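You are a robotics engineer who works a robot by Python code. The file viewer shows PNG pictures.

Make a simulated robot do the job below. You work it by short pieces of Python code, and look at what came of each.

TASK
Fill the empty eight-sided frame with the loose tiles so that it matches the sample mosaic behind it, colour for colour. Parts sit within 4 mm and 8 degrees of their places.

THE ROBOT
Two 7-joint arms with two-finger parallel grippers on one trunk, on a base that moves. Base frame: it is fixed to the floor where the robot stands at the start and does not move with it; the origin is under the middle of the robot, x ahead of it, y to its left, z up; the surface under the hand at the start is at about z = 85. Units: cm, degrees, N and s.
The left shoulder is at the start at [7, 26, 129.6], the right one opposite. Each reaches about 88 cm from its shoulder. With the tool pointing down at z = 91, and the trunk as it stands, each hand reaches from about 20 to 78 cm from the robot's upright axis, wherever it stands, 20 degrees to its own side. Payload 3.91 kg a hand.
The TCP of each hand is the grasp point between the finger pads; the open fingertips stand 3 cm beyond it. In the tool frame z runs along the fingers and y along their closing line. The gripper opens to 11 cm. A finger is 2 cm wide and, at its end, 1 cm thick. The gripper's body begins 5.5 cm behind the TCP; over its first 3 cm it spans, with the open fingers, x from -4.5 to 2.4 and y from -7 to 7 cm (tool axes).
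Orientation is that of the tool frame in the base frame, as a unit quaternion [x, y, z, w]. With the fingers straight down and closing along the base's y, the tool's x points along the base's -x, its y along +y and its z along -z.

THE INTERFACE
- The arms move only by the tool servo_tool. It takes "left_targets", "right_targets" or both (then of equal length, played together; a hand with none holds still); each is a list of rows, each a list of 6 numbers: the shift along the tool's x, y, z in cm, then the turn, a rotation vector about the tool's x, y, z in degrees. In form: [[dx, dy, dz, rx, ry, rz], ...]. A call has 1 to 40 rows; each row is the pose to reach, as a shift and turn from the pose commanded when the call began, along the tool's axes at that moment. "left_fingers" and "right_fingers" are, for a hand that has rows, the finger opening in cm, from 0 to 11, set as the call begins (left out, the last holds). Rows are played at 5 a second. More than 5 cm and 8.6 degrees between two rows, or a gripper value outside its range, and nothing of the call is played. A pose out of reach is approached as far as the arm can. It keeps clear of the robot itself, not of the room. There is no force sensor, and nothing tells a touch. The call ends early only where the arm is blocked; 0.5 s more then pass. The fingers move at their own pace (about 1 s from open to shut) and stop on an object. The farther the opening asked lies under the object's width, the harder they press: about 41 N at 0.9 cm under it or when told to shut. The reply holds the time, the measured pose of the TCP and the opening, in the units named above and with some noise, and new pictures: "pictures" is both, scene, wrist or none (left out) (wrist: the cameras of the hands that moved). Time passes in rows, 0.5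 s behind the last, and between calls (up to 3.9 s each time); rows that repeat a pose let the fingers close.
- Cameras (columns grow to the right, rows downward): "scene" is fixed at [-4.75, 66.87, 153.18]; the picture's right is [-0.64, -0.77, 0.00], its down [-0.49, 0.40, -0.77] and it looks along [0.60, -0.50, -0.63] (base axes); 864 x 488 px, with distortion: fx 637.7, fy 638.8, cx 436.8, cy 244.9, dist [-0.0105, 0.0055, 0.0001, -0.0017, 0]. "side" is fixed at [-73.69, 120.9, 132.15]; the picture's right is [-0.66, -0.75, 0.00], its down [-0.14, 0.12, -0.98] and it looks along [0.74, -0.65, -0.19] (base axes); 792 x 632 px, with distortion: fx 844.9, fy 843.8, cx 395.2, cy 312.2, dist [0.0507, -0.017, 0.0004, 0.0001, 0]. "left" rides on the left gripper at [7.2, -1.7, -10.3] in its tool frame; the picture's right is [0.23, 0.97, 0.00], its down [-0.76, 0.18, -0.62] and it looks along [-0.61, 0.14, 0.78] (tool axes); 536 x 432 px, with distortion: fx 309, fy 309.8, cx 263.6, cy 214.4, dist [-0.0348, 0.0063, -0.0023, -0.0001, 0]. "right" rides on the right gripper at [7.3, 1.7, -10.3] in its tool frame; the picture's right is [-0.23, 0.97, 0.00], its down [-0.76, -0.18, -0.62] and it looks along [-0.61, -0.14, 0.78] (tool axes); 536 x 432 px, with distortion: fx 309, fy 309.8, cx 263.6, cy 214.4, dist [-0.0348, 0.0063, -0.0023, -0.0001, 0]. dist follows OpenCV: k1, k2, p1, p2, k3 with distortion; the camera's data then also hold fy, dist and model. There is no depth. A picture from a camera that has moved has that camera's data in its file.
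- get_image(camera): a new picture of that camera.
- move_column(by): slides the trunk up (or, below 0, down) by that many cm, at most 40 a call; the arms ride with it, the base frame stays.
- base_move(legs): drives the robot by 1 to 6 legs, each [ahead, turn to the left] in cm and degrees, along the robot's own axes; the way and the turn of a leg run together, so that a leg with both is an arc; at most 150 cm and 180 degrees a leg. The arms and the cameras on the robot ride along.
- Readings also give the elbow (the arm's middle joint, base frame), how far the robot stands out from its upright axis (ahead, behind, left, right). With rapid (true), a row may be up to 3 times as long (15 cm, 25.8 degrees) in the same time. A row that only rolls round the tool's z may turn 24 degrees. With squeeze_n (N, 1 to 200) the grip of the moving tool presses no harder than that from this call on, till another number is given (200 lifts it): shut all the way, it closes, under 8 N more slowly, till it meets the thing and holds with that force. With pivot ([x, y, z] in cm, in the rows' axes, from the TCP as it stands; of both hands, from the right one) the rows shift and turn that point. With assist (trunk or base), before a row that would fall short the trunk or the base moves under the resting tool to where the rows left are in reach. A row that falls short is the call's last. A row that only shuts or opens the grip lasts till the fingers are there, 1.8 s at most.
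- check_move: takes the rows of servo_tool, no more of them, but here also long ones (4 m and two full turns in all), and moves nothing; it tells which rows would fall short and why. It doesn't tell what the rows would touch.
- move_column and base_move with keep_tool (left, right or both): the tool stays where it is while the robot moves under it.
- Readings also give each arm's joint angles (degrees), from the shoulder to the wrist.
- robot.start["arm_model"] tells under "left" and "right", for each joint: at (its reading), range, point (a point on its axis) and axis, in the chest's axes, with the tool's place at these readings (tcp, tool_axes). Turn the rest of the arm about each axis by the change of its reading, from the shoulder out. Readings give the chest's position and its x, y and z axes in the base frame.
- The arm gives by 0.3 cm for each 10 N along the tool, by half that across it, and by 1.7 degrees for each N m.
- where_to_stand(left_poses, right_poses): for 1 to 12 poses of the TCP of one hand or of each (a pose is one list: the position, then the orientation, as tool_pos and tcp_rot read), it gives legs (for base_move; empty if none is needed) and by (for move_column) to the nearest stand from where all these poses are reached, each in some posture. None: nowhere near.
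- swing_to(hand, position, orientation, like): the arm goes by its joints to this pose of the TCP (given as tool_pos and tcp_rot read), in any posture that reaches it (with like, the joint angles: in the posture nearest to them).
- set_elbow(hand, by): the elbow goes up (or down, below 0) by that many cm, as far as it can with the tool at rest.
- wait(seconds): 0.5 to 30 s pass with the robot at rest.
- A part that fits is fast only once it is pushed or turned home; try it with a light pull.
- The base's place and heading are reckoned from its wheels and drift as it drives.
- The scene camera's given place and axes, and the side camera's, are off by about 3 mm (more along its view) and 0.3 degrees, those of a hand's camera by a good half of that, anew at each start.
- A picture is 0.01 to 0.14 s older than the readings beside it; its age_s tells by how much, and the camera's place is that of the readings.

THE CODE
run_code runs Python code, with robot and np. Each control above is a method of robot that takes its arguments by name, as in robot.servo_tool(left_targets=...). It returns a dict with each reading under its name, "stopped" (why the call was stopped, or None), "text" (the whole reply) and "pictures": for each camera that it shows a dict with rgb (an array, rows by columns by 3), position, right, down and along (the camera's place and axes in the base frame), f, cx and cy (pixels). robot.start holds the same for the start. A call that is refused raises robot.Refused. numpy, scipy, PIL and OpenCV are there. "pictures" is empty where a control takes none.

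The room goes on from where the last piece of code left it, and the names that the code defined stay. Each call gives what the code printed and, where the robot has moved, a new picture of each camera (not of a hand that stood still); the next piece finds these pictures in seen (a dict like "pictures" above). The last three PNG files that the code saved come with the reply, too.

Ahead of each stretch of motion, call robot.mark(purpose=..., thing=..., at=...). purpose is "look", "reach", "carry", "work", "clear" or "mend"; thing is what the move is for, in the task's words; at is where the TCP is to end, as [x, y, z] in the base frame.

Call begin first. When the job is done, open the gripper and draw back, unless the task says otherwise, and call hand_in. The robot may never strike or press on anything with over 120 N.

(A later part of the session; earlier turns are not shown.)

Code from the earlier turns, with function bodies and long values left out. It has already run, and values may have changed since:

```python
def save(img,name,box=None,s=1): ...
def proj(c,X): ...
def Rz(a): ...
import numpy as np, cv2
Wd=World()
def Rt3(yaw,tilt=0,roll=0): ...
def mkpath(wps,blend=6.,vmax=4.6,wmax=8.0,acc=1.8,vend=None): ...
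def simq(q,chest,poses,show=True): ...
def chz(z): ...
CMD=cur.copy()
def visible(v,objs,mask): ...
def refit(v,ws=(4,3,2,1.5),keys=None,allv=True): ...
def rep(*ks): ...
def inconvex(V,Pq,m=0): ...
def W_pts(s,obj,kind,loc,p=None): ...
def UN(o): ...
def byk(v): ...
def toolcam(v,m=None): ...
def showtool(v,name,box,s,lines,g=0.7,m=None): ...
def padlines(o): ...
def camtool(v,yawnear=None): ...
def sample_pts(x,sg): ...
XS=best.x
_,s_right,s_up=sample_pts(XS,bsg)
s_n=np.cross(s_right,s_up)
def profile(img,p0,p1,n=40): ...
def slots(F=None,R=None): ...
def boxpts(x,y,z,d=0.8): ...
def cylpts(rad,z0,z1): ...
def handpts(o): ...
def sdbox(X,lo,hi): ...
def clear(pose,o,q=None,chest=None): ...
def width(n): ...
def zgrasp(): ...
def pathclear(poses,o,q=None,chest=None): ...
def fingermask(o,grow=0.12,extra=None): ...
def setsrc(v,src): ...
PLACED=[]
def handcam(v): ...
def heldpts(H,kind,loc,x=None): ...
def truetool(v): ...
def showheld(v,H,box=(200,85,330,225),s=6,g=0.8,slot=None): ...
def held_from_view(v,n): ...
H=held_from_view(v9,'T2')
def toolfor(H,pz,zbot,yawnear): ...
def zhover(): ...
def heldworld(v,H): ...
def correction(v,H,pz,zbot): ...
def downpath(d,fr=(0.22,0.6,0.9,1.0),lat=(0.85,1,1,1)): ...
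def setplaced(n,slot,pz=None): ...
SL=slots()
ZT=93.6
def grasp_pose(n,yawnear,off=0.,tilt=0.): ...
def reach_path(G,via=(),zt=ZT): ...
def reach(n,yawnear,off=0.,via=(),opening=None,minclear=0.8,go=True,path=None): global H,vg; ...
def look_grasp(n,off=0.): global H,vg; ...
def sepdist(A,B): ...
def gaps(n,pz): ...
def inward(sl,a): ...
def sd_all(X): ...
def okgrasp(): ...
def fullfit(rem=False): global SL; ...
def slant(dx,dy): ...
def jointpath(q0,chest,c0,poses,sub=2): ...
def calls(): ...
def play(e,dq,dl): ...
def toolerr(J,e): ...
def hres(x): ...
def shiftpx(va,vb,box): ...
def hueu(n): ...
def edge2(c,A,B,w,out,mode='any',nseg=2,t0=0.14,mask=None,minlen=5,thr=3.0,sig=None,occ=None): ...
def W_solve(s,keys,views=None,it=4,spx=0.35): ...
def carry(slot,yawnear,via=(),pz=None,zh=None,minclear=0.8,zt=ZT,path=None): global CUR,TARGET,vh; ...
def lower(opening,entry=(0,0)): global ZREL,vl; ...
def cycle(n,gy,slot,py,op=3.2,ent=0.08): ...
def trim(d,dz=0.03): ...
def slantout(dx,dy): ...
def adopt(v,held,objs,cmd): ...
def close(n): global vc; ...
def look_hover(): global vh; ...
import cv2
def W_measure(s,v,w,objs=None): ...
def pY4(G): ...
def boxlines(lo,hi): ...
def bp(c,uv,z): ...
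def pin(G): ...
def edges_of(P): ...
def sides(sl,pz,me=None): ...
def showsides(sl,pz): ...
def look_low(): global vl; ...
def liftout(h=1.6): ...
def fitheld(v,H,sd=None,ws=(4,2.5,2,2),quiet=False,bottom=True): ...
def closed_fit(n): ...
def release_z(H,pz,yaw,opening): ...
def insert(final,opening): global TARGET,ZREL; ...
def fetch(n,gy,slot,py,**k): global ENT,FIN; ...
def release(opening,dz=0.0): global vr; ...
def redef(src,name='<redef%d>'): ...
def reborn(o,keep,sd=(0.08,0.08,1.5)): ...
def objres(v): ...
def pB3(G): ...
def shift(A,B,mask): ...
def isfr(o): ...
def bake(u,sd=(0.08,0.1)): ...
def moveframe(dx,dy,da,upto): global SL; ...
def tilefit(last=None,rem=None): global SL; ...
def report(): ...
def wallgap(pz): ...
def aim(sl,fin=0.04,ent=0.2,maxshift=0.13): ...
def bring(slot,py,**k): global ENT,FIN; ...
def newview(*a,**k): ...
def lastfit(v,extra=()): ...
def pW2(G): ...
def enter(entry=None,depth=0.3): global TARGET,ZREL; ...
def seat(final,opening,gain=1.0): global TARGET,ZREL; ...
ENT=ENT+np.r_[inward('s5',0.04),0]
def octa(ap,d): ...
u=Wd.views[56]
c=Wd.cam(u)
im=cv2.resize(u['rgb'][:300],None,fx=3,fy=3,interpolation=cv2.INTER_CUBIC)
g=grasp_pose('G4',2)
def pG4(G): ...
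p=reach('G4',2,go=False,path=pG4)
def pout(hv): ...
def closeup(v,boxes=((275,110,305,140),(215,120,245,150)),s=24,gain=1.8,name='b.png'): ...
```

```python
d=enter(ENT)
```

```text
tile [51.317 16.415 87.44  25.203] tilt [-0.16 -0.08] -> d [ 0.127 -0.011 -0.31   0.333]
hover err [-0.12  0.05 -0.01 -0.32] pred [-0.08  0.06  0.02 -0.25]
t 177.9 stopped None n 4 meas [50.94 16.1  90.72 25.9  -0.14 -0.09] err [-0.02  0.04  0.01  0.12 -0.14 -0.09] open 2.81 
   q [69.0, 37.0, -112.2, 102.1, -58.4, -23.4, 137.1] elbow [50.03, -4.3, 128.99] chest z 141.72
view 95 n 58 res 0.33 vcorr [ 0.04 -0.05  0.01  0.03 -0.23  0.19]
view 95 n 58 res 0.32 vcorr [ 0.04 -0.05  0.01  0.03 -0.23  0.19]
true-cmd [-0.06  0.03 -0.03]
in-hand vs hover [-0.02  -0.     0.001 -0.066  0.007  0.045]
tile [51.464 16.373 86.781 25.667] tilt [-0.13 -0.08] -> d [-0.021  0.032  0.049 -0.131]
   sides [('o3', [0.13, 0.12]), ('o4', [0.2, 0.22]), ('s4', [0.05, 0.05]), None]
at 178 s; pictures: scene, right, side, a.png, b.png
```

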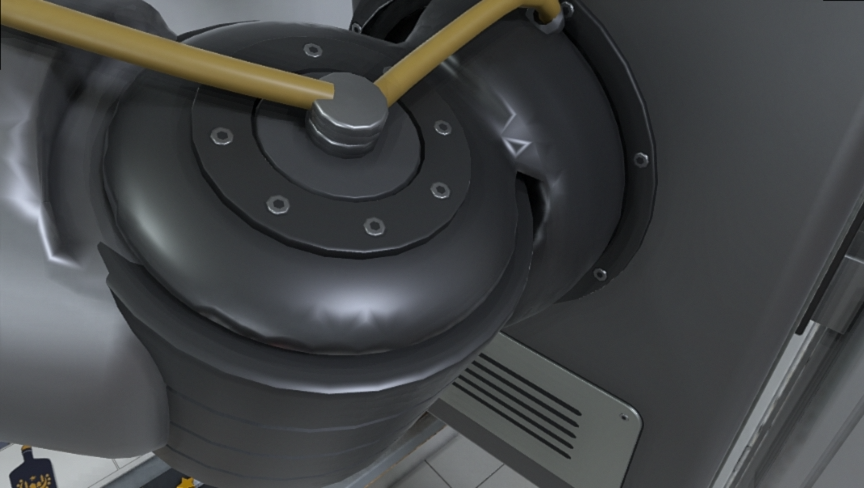

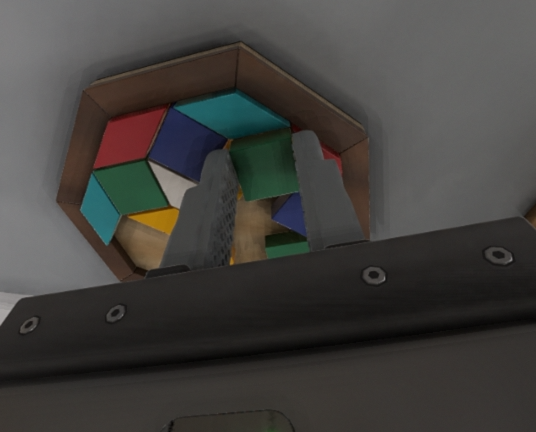

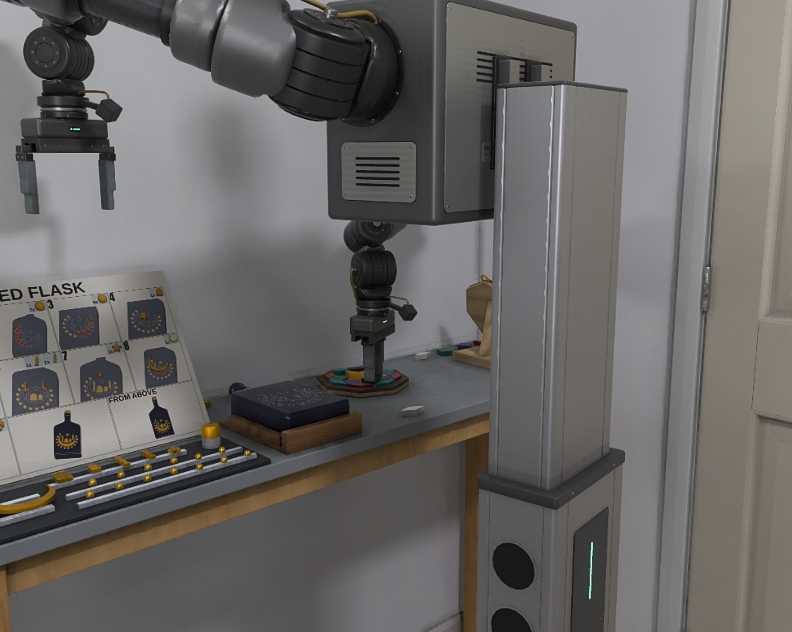

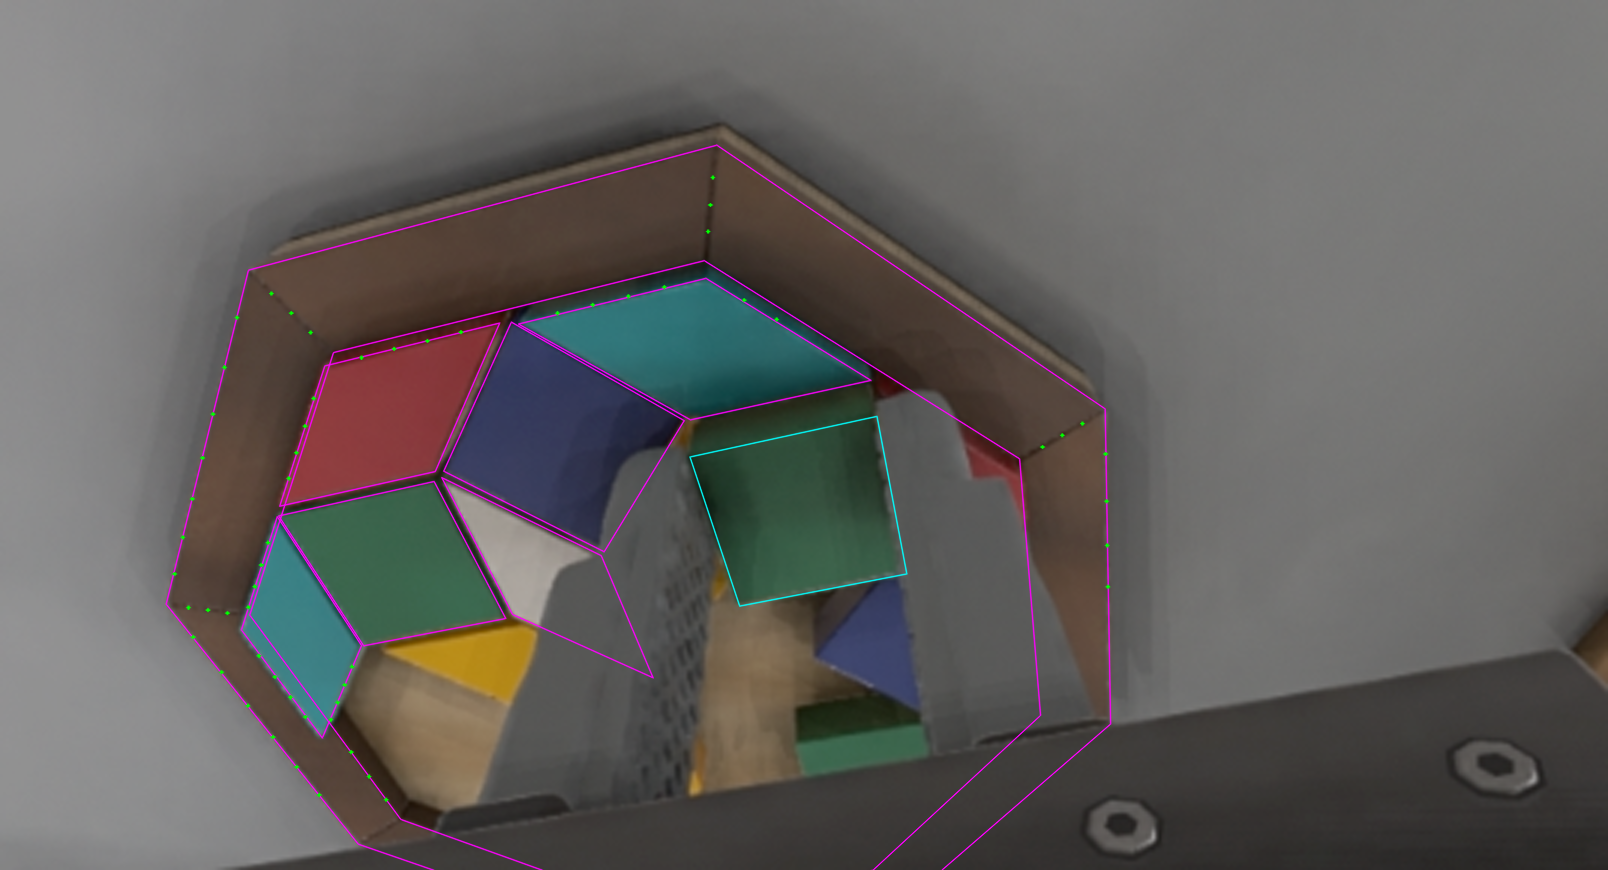

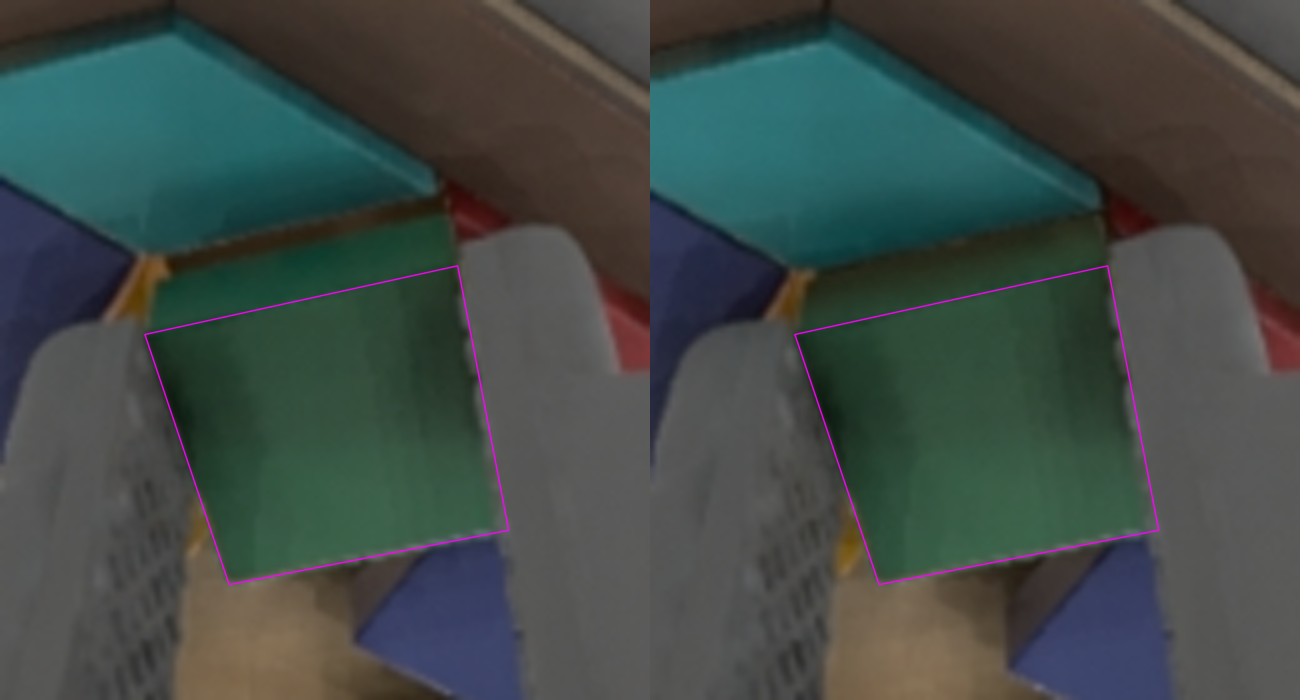

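```python
hw,_=heldworld(vl,H); pz=hw[[0,1,3]]; S={s:(n,g.mean()) for n,s,g in sides('q3',pz) if s}
FIN=pz+np.r_[S['s4'][0]*(S['s4'][1]+0.09)+S['o4'][0]*(S['o4'][1]-0.02),0]; print(FIN-SL['q3'][1],wallgap(FIN)[0]); nS4=S['s4'][0]
d=seat(FIN,3.6); hw,_=heldworld(vl,H); print(wallgap(hw[[0,1,3]])[0])
```

```text
[   0.06   -0.17 -179.59] 0.19145313583106116
tile [51.464 16.373 86.781 25.667] tilt [-0.13 -0.08] -> d [-0.112 -0.208 -0.423  0.   ]
t 178.6 stopped None n 3 meas [50.85 15.8  90.27 25.9  -0.14 -0.09] err [-0.   -0.06 -0.02  0.12 -0.14 -0.09] open 2.81 
   q [68.5, 37.2, -112.3, 101.9, -57.9, -23.7, 136.5] elbow [49.84, -4.34, 128.55] chest z 141.72
view 96 n 58 res 0.4 vcorr [ 0.12 -0.02 -0.06  0.01 -0.13  0.18]
true-cmd [-0.08  0.02  0.01]
in-hand vs hover [-0.027 -0.    -0.004 -0.341  0.024  0.041]
tile [51.339 16.166 86.4   25.715] tilt [-0.17 -0.12] -> d [ 0.013 -0.001 -0.042 -0.048]
   sides [('o3', [0.26, 0.26]), ('o4', [-0.0, 0.02]), ('s4', [-0.08, -0.08]), None]
0.17857615633162993
at 179 s; pictures: scene, right, side, a.png, b.png
```

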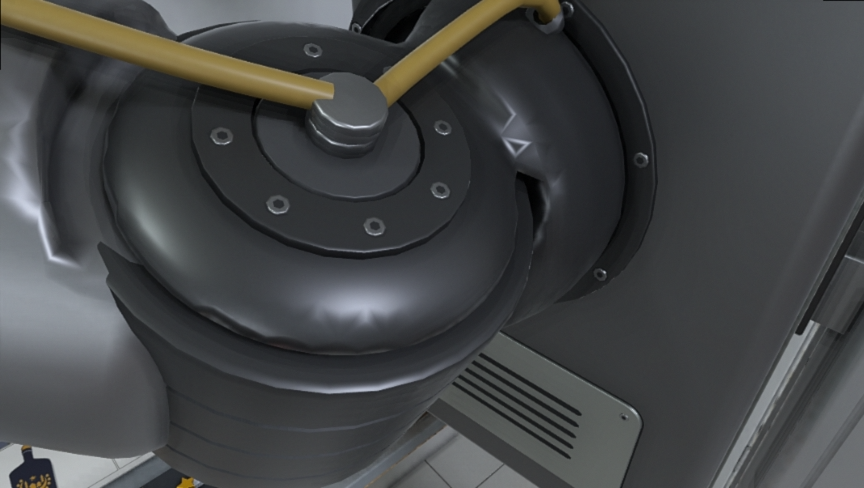

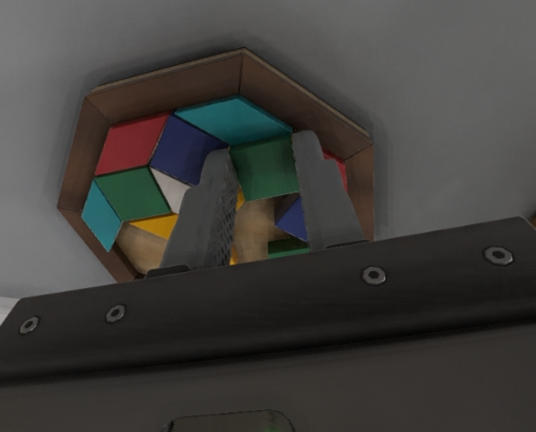

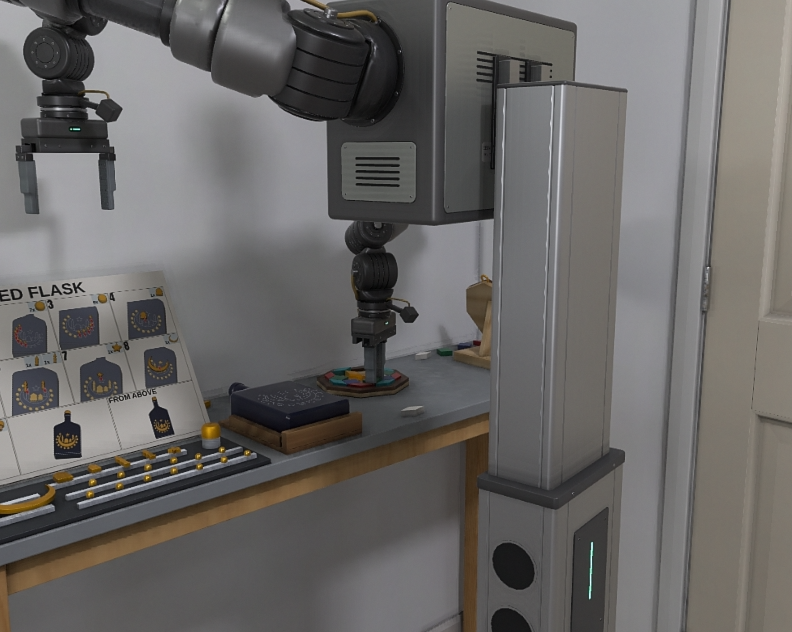

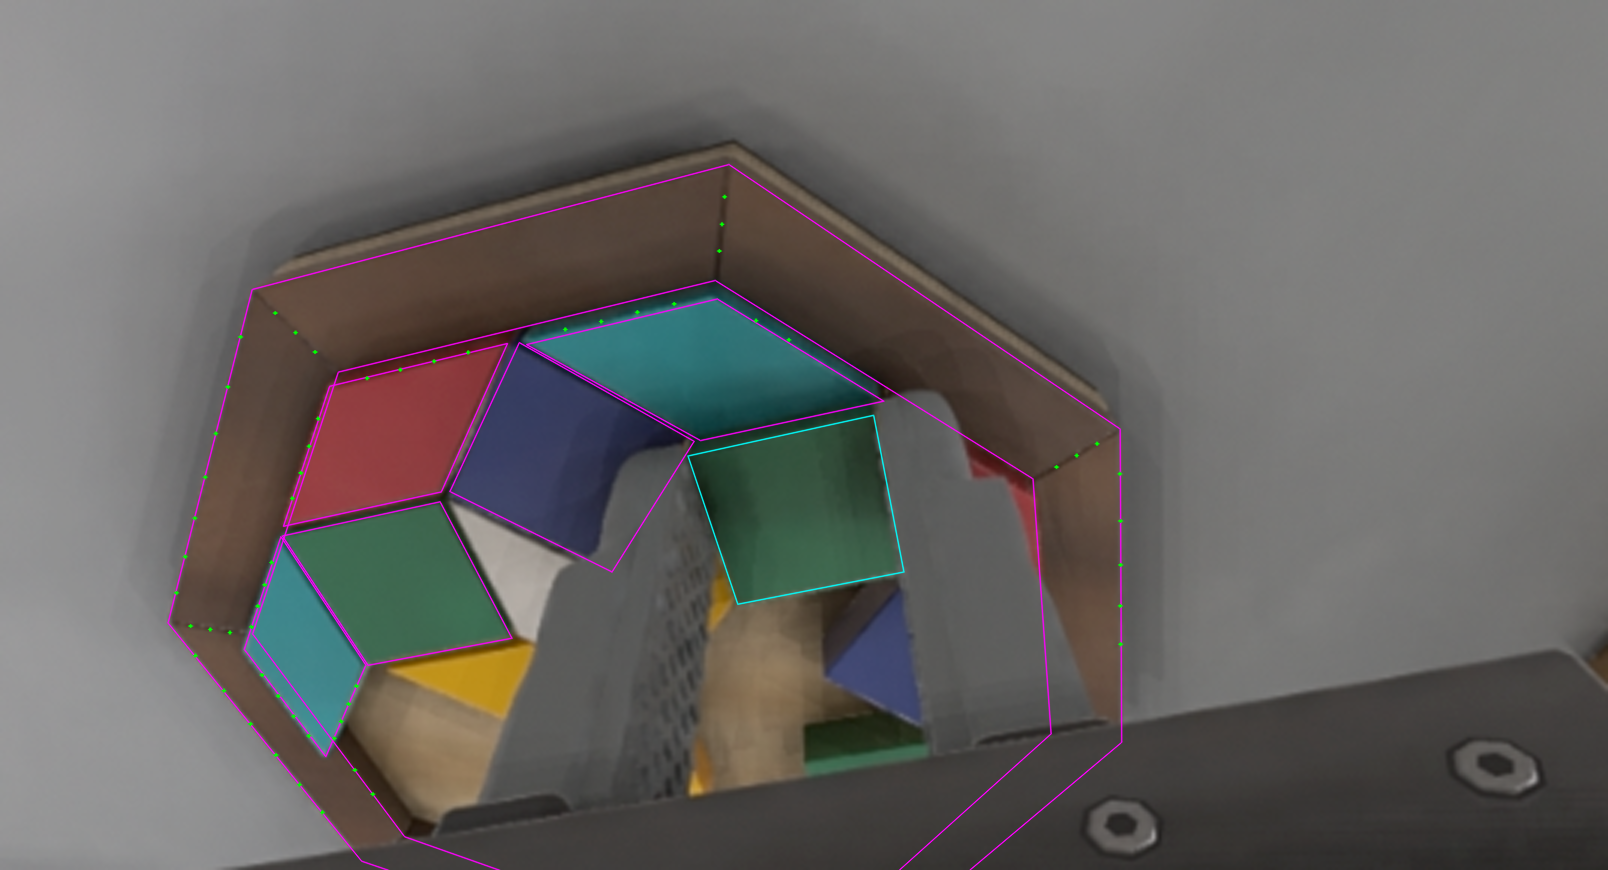

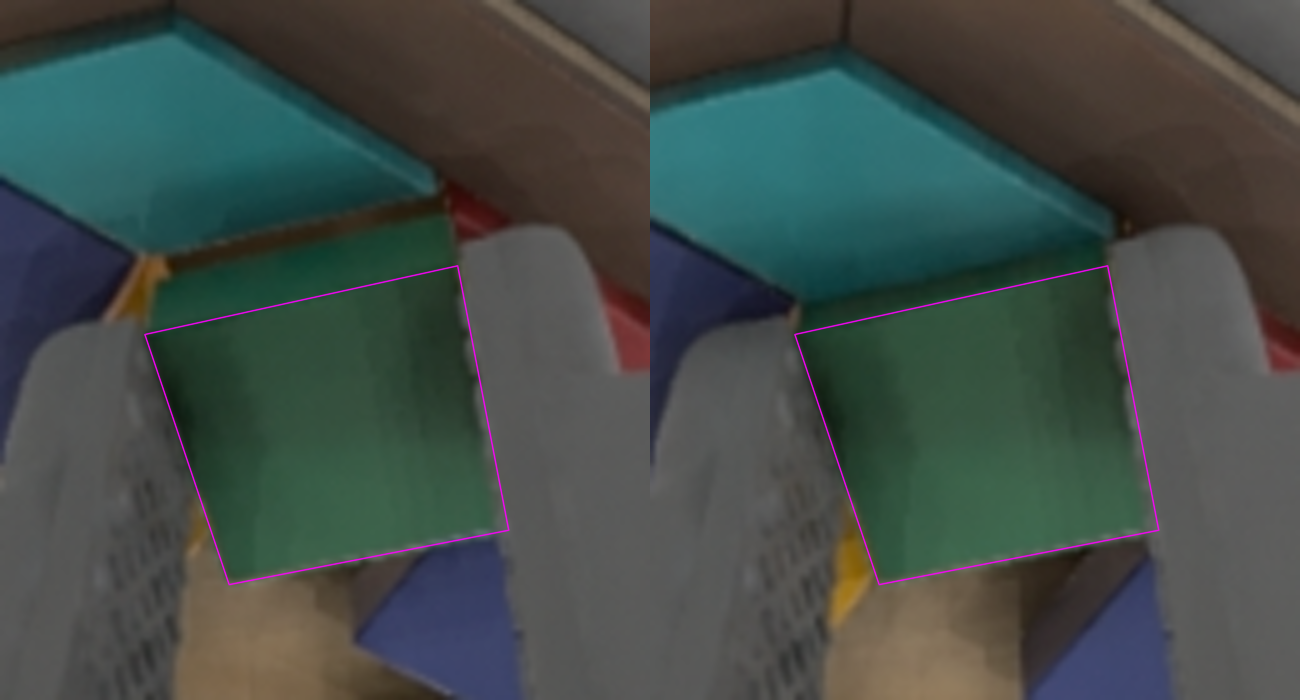

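```python
reborn('Y2f',96); Wd.set('Y2f',Wd.p['Y2f']+np.r_[0.08*nS4+[-0.02,-0.01],0],[0.05,0.05,1.0]); reborn('T2f',96,sd=(0.05,0.05,1))
release(3.6); tilefit(); report(); objres(vr)
```

```text
t 179.4 stopped None n 1 meas [50.86 15.78 90.26 25.9  -0.14 -0.09] err [ 0.01 -0.08 -0.03  0.12 -0.14 -0.09] open 3.65 
   q [68.5, 37.2, -112.3, 101.8, -57.8, -23.7, 136.4] elbow [49.84, -4.34, 128.55] chest z 141.73
view 97 n 67 res 0.44 vcorr [ 0.12  0.   -0.04  0.07 -0.15  0.22]
view 97 n 68 res 0.32 vcorr [ 0.14 -0.02 -0.04  0.04 -0.2   0.18]
placed G4f q3 moved at release [-0.04  -0.019 -0.117] off slot [   0.004   -0.184 -179.661]
   sides [('o3', [0.26, 0.25]), ('o4', [-0.04, -0.03]), ('s4', [0.0, -0.01]), None]
q0   sides [None, ('s0', [0.04, 0.04]), ('o0', [0.14, 0.14]), ('o1', [0.1, 0.1])]
s1   sides [('q1', [0.1, 0.12]), None, ('s0', [0.05, 0.05]), None]
s2   sides [('q2', [0.04, 0.06]), None, None, ('q1', [0.1, 0.11])]
s3   sides [('q3', [0.21, 0.19]), ('s4', [0.18, 0.16]), None, ('q2', [0.09, 0.11])]
q6   sides [None, ('s6', [0.13, 0.15]), ('o6', [0.11, 0.11]), None]
s7   sides [None, ('s0', [0.16, 0.16]), ('s6', [-0.02, 0.0]), None]
o7   sides [None, None, ('wall', [0.05, 0.05]), ('wall', [0.05, 0.05])]
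q7   sides [('s0', [0.16, 0.15]), None, None, ('o0', [0.12, 0.12])]
{'o4': [-0.02, 0.01, -0.05], 'o6': [-0.02, 0.0, -0.16], 'o2': [0.0, 0.01, 0.09], 'o0': [0.02, -0.02, -0.0], 'o1': [0.01, -0.01, -0.1], 'o5': [-0.02, 0.0, -0.13], 'o3': [0.03, 0.01, 0.47], 's0': [0.02, 0.06, 0.07], 's4': [-0.0, -0.08, 0.43], 's6': [0.03, 0.17, -0.41], 'q2': [0.05, -0.02, -0.28], 'q5': [0.06, -0.03, -0.08], 'q4': [-0.04, 0.04, -0.5], 'q1': [-0.0, 0.01, -0.33], 's5': [-0.05, -0.02, -0.02], 'q3': [-0.01, -0.19, -179.61]}
   T2f t [-0.1  0.2  0.4 -0.  -0.1  0.1  0. ]
   T4f t [-0.1  0.   0.   0.1 -0.4 -0.3 -0.2 -0.1 -0.4 -0.3 -0.3 -0.3]
   R1f t [-0.5 -0.2 -0.3  0.  -0.2 -0.1 -0.   0. ]
   Y2f t [0.1]
   B2f t [ 0.2  0.1 -0.   0.   0.2  0.2  0.1  0. ]
   G4f t [ 0.  0. -0.  0.]
   F ot [0.  0.1 0.1 0.1 0.1 0.2 0.2 0.2 0.3 0.3 0.3 0.3 0.3 0.2 0.1]
   F mi [-0.2 -0.2 -0.3  0.   0.1 -0.1  0.3  0.   0.5  0.3  0.1]
   F it [0.1 0.1]
at 179 s; pictures: scene, right, side, c.png
```

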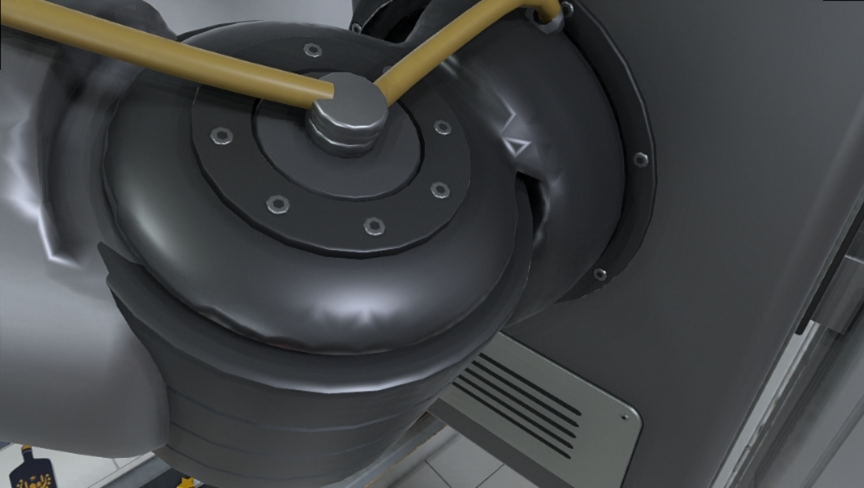

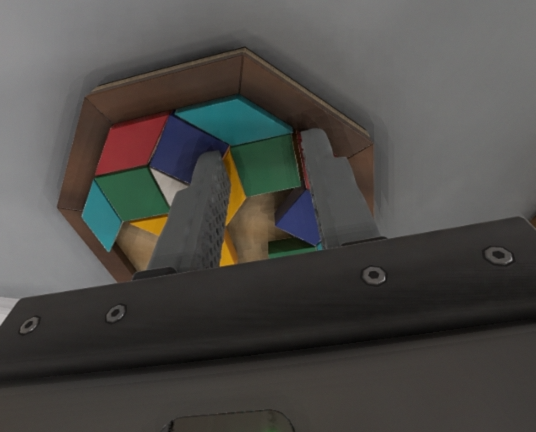

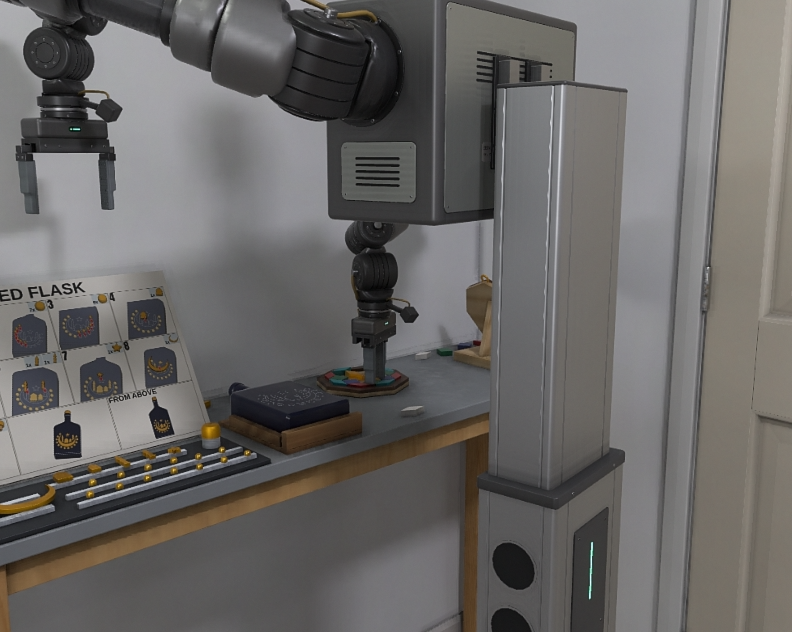

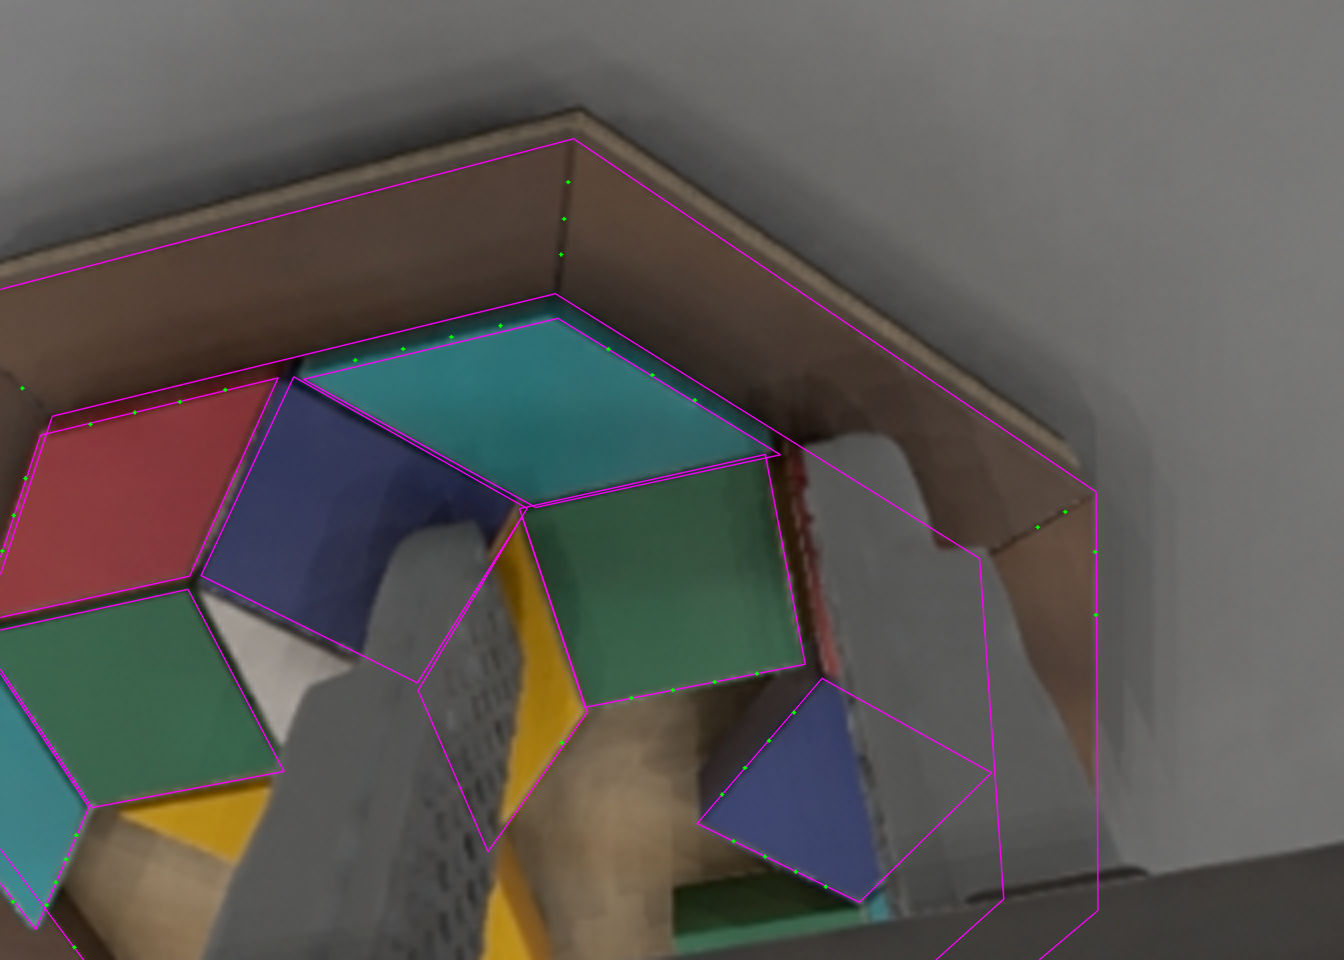

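```python
Wd.p['G4f'][2]+=180; Wd.prior['G4f'][0][2]+=180
for u in Wd.views[-2:]:
    if u['objs']: Wd.measure(u,1.5)
def pW3(G): return mkpath([CMD,np.r_[CMD[:2],93.0,CMD[3:]],np.r_[G[0]+0.8,G[1]-0.3,92.0,G[3:]],G+[0,0,1.3,0,0,0],G],blend=[1.8,1.0,0.6],acc=1.7,vend=0.7)
reach('W3',62,path=pW3); assert okgrasp()
close('W3')
def pout(hv): return mkpath([CMD,CMD+[0,0,1.5,0,0,0],np.r_[CMD[0]+2.5,CMD[1]-0.5,92.6,CMD[3:]],np.r_[hv[:2],ZT,hv[3:]],hv],blend=[0.7,2,1.2],acc=1.7,vend=0.4)
bring('s3',115,path=pout); print(gaps('W3',ENT),gaps('W3',FIN),FIN-SL['s3'][1])
```

```text
rows 11 clear 10.3 flask @10 margins [99. 49. 27. 20. 17. 71. 32.] ikerr 0.00 qend [  61.   26. -120.  120.  -63.  -44.  130.]
t 182.2 stopped None n 11 meas [34.93 20.17 88.84 61.75 -0.14  0.22] err [ 0.01 -0.05 -0.06 -0.18 -0.14  0.22] open 3.17 
   q [60.3, 26.0, -120.1, 119.6, -63.5, -44.4, 129.7] elbow [48.87, 1.72, 123.05] chest z 141.82
view 98 n 20 res 0.08 vcorr [ 0.01  0.01 -0.01 -0.    0.01  0.  ]
true-cmd [ 0.   -0.04 -0.05]
tile in hand before closing [ 0.055  0.027 -2.582] angle 22.73 tilt [0.22 0.13]
depth 0.42 OK
t 183.3 stopped None n 1 meas [34.96 20.17 88.82 61.75 -0.14  0.22] err [ 0.04 -0.05 -0.08 -0.18 -0.14  0.22] open 1.96 
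   q [60.2, 26.0, -120.1, 119.5, -63.4, -44.3, 129.6] elbow [48.87, 1.72, 123.05] chest z 141.82
settle while closing [0. 0. 0.] n 0 [] read dz -0.02
size says 0.10
mu [ 0.055  0.012 -2.533 22.5    0.     0.129]
held [ 0.006  0.012 -2.535 22.582 -0.012  0.123] n 18 rms 0.31
rows 15 clear 9.4 arm_backwall @14 margins [93. 49. 27. 21. 17. 71. 39.] ikerr 0.00 qend [  75.   34. -119.   97.  -54.  -17.   47.]
t 186.7 stopped None n 15 meas [ 53.98  16.36  91.3  115.07   0.12  -0.19] err [-0.16 -0.01  0.2  -0.25  0.12 -0.19] open 1.95 
   q [74.7, 34.0, -119.1, 97.3, -53.8, -17.1, 47.2] elbow [51.71, -2.45, 131.79] chest z 141.92
view 100 n 93 res 0.17 vcorr [ 0.04 -0.02  0.07 -0.01 -0.24  0.17]
view 100 n 93 res 0.17 vcorr [ 0.04 -0.02  0.07 -0.01 -0.24  0.17]
held [ 0.008  0.012 -2.537 22.632  0.018  0.162] n 18 rms 0.50
in-hand change [ 0.002 -0.    -0.003  0.05 ]
true-cmd [-0.16  0.01  0.13]
tile [ 53.967  16.38   87.565 137.406] tilt [-0.07  0.25] -> d [ 0.158  0.034 -1.561  0.496]
   sides [('q3', [0.08, 0.04]), ('s4', [0.06, 0.02]), None, ('q2', [0.22, 0.21])]
   sides [('q3', [0.21, 0.2]), ('s4', [0.14, 0.13]), None, ('q2', [0.13, 0.15])]
   sides [('q3', [0.07, 0.06]), ('s4', [0.14, 0.13]), None, ('q2', [0.13, 0.15])]
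{'o3': np.float64(0.229), 's0': np.float64(0.188), 's4': np.float64(0.129), 's6': np.float64(0.1), 'q2': np.float64(0.129), 's5': np.float64(0.176), 'q3': np.float64(0.2), 'wall': [2.307, 2.321]} {'o3': np.float64(0.086), 's0': np.float64(0.331), 's4': np.float64(0.13), 's6': np.float64(0.301), 'q2': np.float64(0.13), 's5': np.float64(0.252), 'q3': np.float64(0.058), 'wall': [2.105, 2.179]} [-0.15  0.02  0.14]
at 187 s; pictures: scene, right, side, a.png, b.png
```

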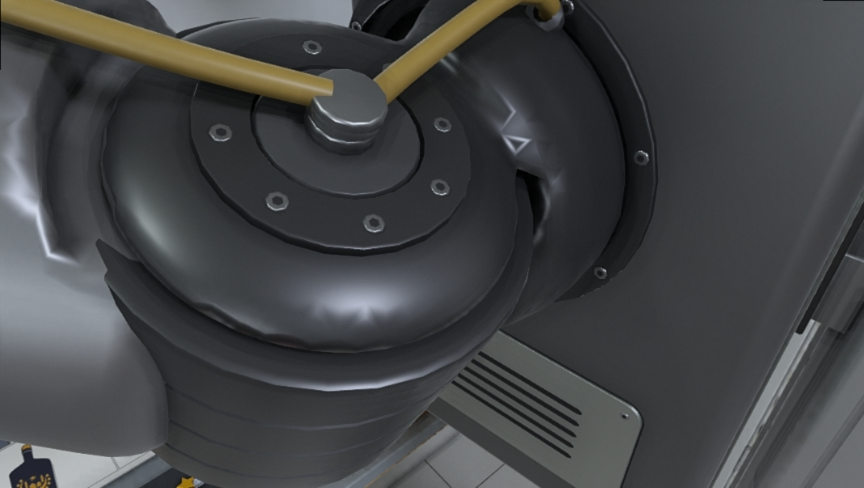

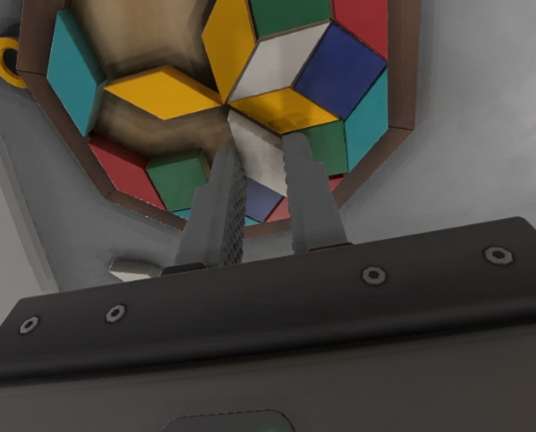

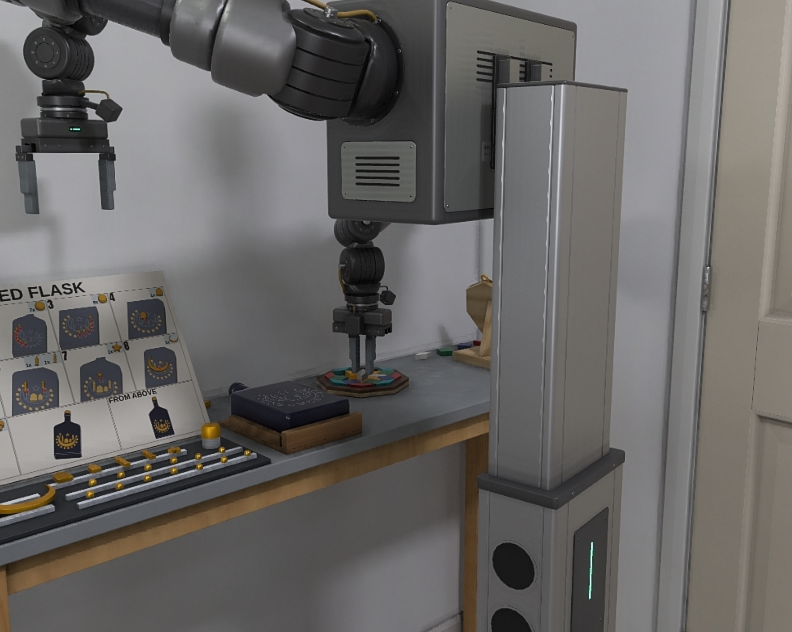

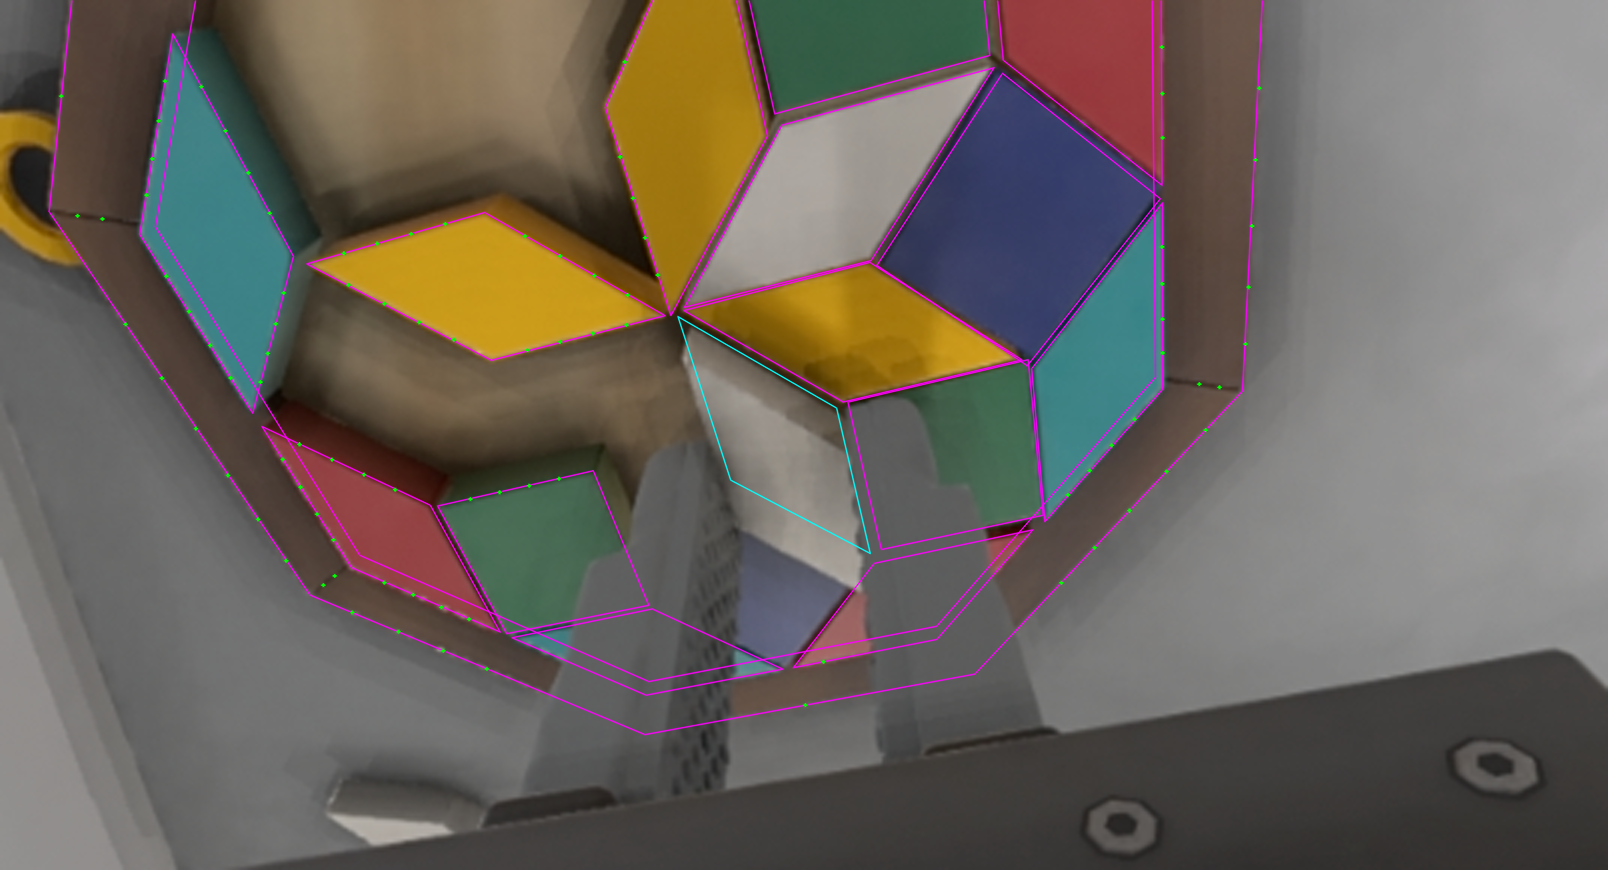

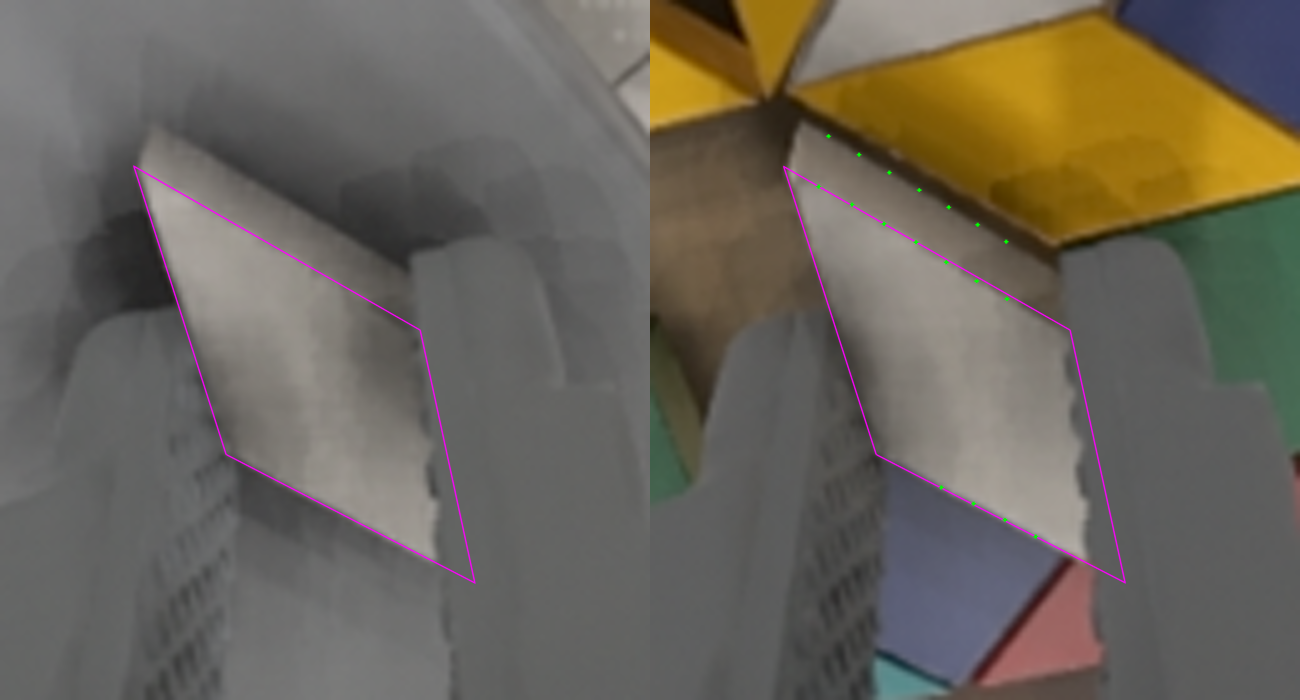

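```python
d=enter(0.8*ENT+0.2*FIN)
assert abs(d[2])<0.12 and np.abs(H['x2']-H['x1'])[:3].max()<0.06
d=seat(FIN,2.7)
```

```text
tile [ 53.967  16.38   87.565 137.406] tilt [-0.07  0.25] -> d [ 0.12   0.048 -0.435  0.496]
hover err [-0.16  0.    0.13 -0.52] pred [-0.1   0.03  0.09 -0.42]
t 187.7 stopped None n 4 meas [ 54.06  16.55  90.55 115.58   0.     0.  ] err [-0.14  0.15  0.15 -0.14  0.    0.  ] open 1.95 
   q [74.0, 33.6, -119.2, 96.2, -53.2, -17.0, 46.1] elbow [51.56, -2.32, 131.14] chest z 141.92
view 101 n 93 res 0.18 vcorr [ 0.06 -0.03 -0.1   0.06 -0.2   0.24]
view 101 n 93 res 0.19 vcorr [ 0.06 -0.03 -0.1   0.06 -0.2   0.24]
true-cmd [-0.13  0.05  0.2 ]
in-hand vs hover [-0.026  0.     0.008 -0.33   0.049  0.02 ]
tile [ 54.054  16.445  86.945 137.889] tilt [-0.1   0.22] -> d [ 0.033 -0.017 -0.115  0.013]
   sides [('q3', [0.16, 0.15]), ('s4', [0.15, 0.13]), None, ('q2', [0.12, 0.15])]
tile [ 54.054  16.445  86.945 137.889] tilt [-0.1   0.22] -> d [-0.119  0.037 -0.347  0.013]
t 188.4 stopped None n 3 meas [ 53.91  16.53  90.15 115.58   0.06  -0.1 ] err [-0.17  0.09  0.09 -0.14  0.06 -0.1 ] open 1.95 
   q [73.5, 33.4, -119.3, 95.7, -52.8, -17.2, 45.8] elbow [51.43, -1.98, 130.94] chest z 141.92
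view 102 n 92 res 0.18 vcorr [ 0.03 -0.03 -0.08  0.04 -0.23  0.2 ]
view 102 n 92 res 0.18 vcorr [ 0.03 -0.03 -0.08  0.04 -0.23  0.2 ]
true-cmd [-0.14  0.02  0.13]
in-hand vs hover [ 0.018 -0.    -0.007  0.283 -0.056 -0.033]
tile [ 53.929  16.448  86.529 137.881] tilt [-0.05  0.25] -> d [0.006 0.034 0.068 0.021]
   sides [('q3', [0.05, 0.04]), ('s4', [0.11, 0.09]), None, ('q2', [0.16, 0.18])]
at 188 s; pictures: scene, right, side, a.png, b.png
```

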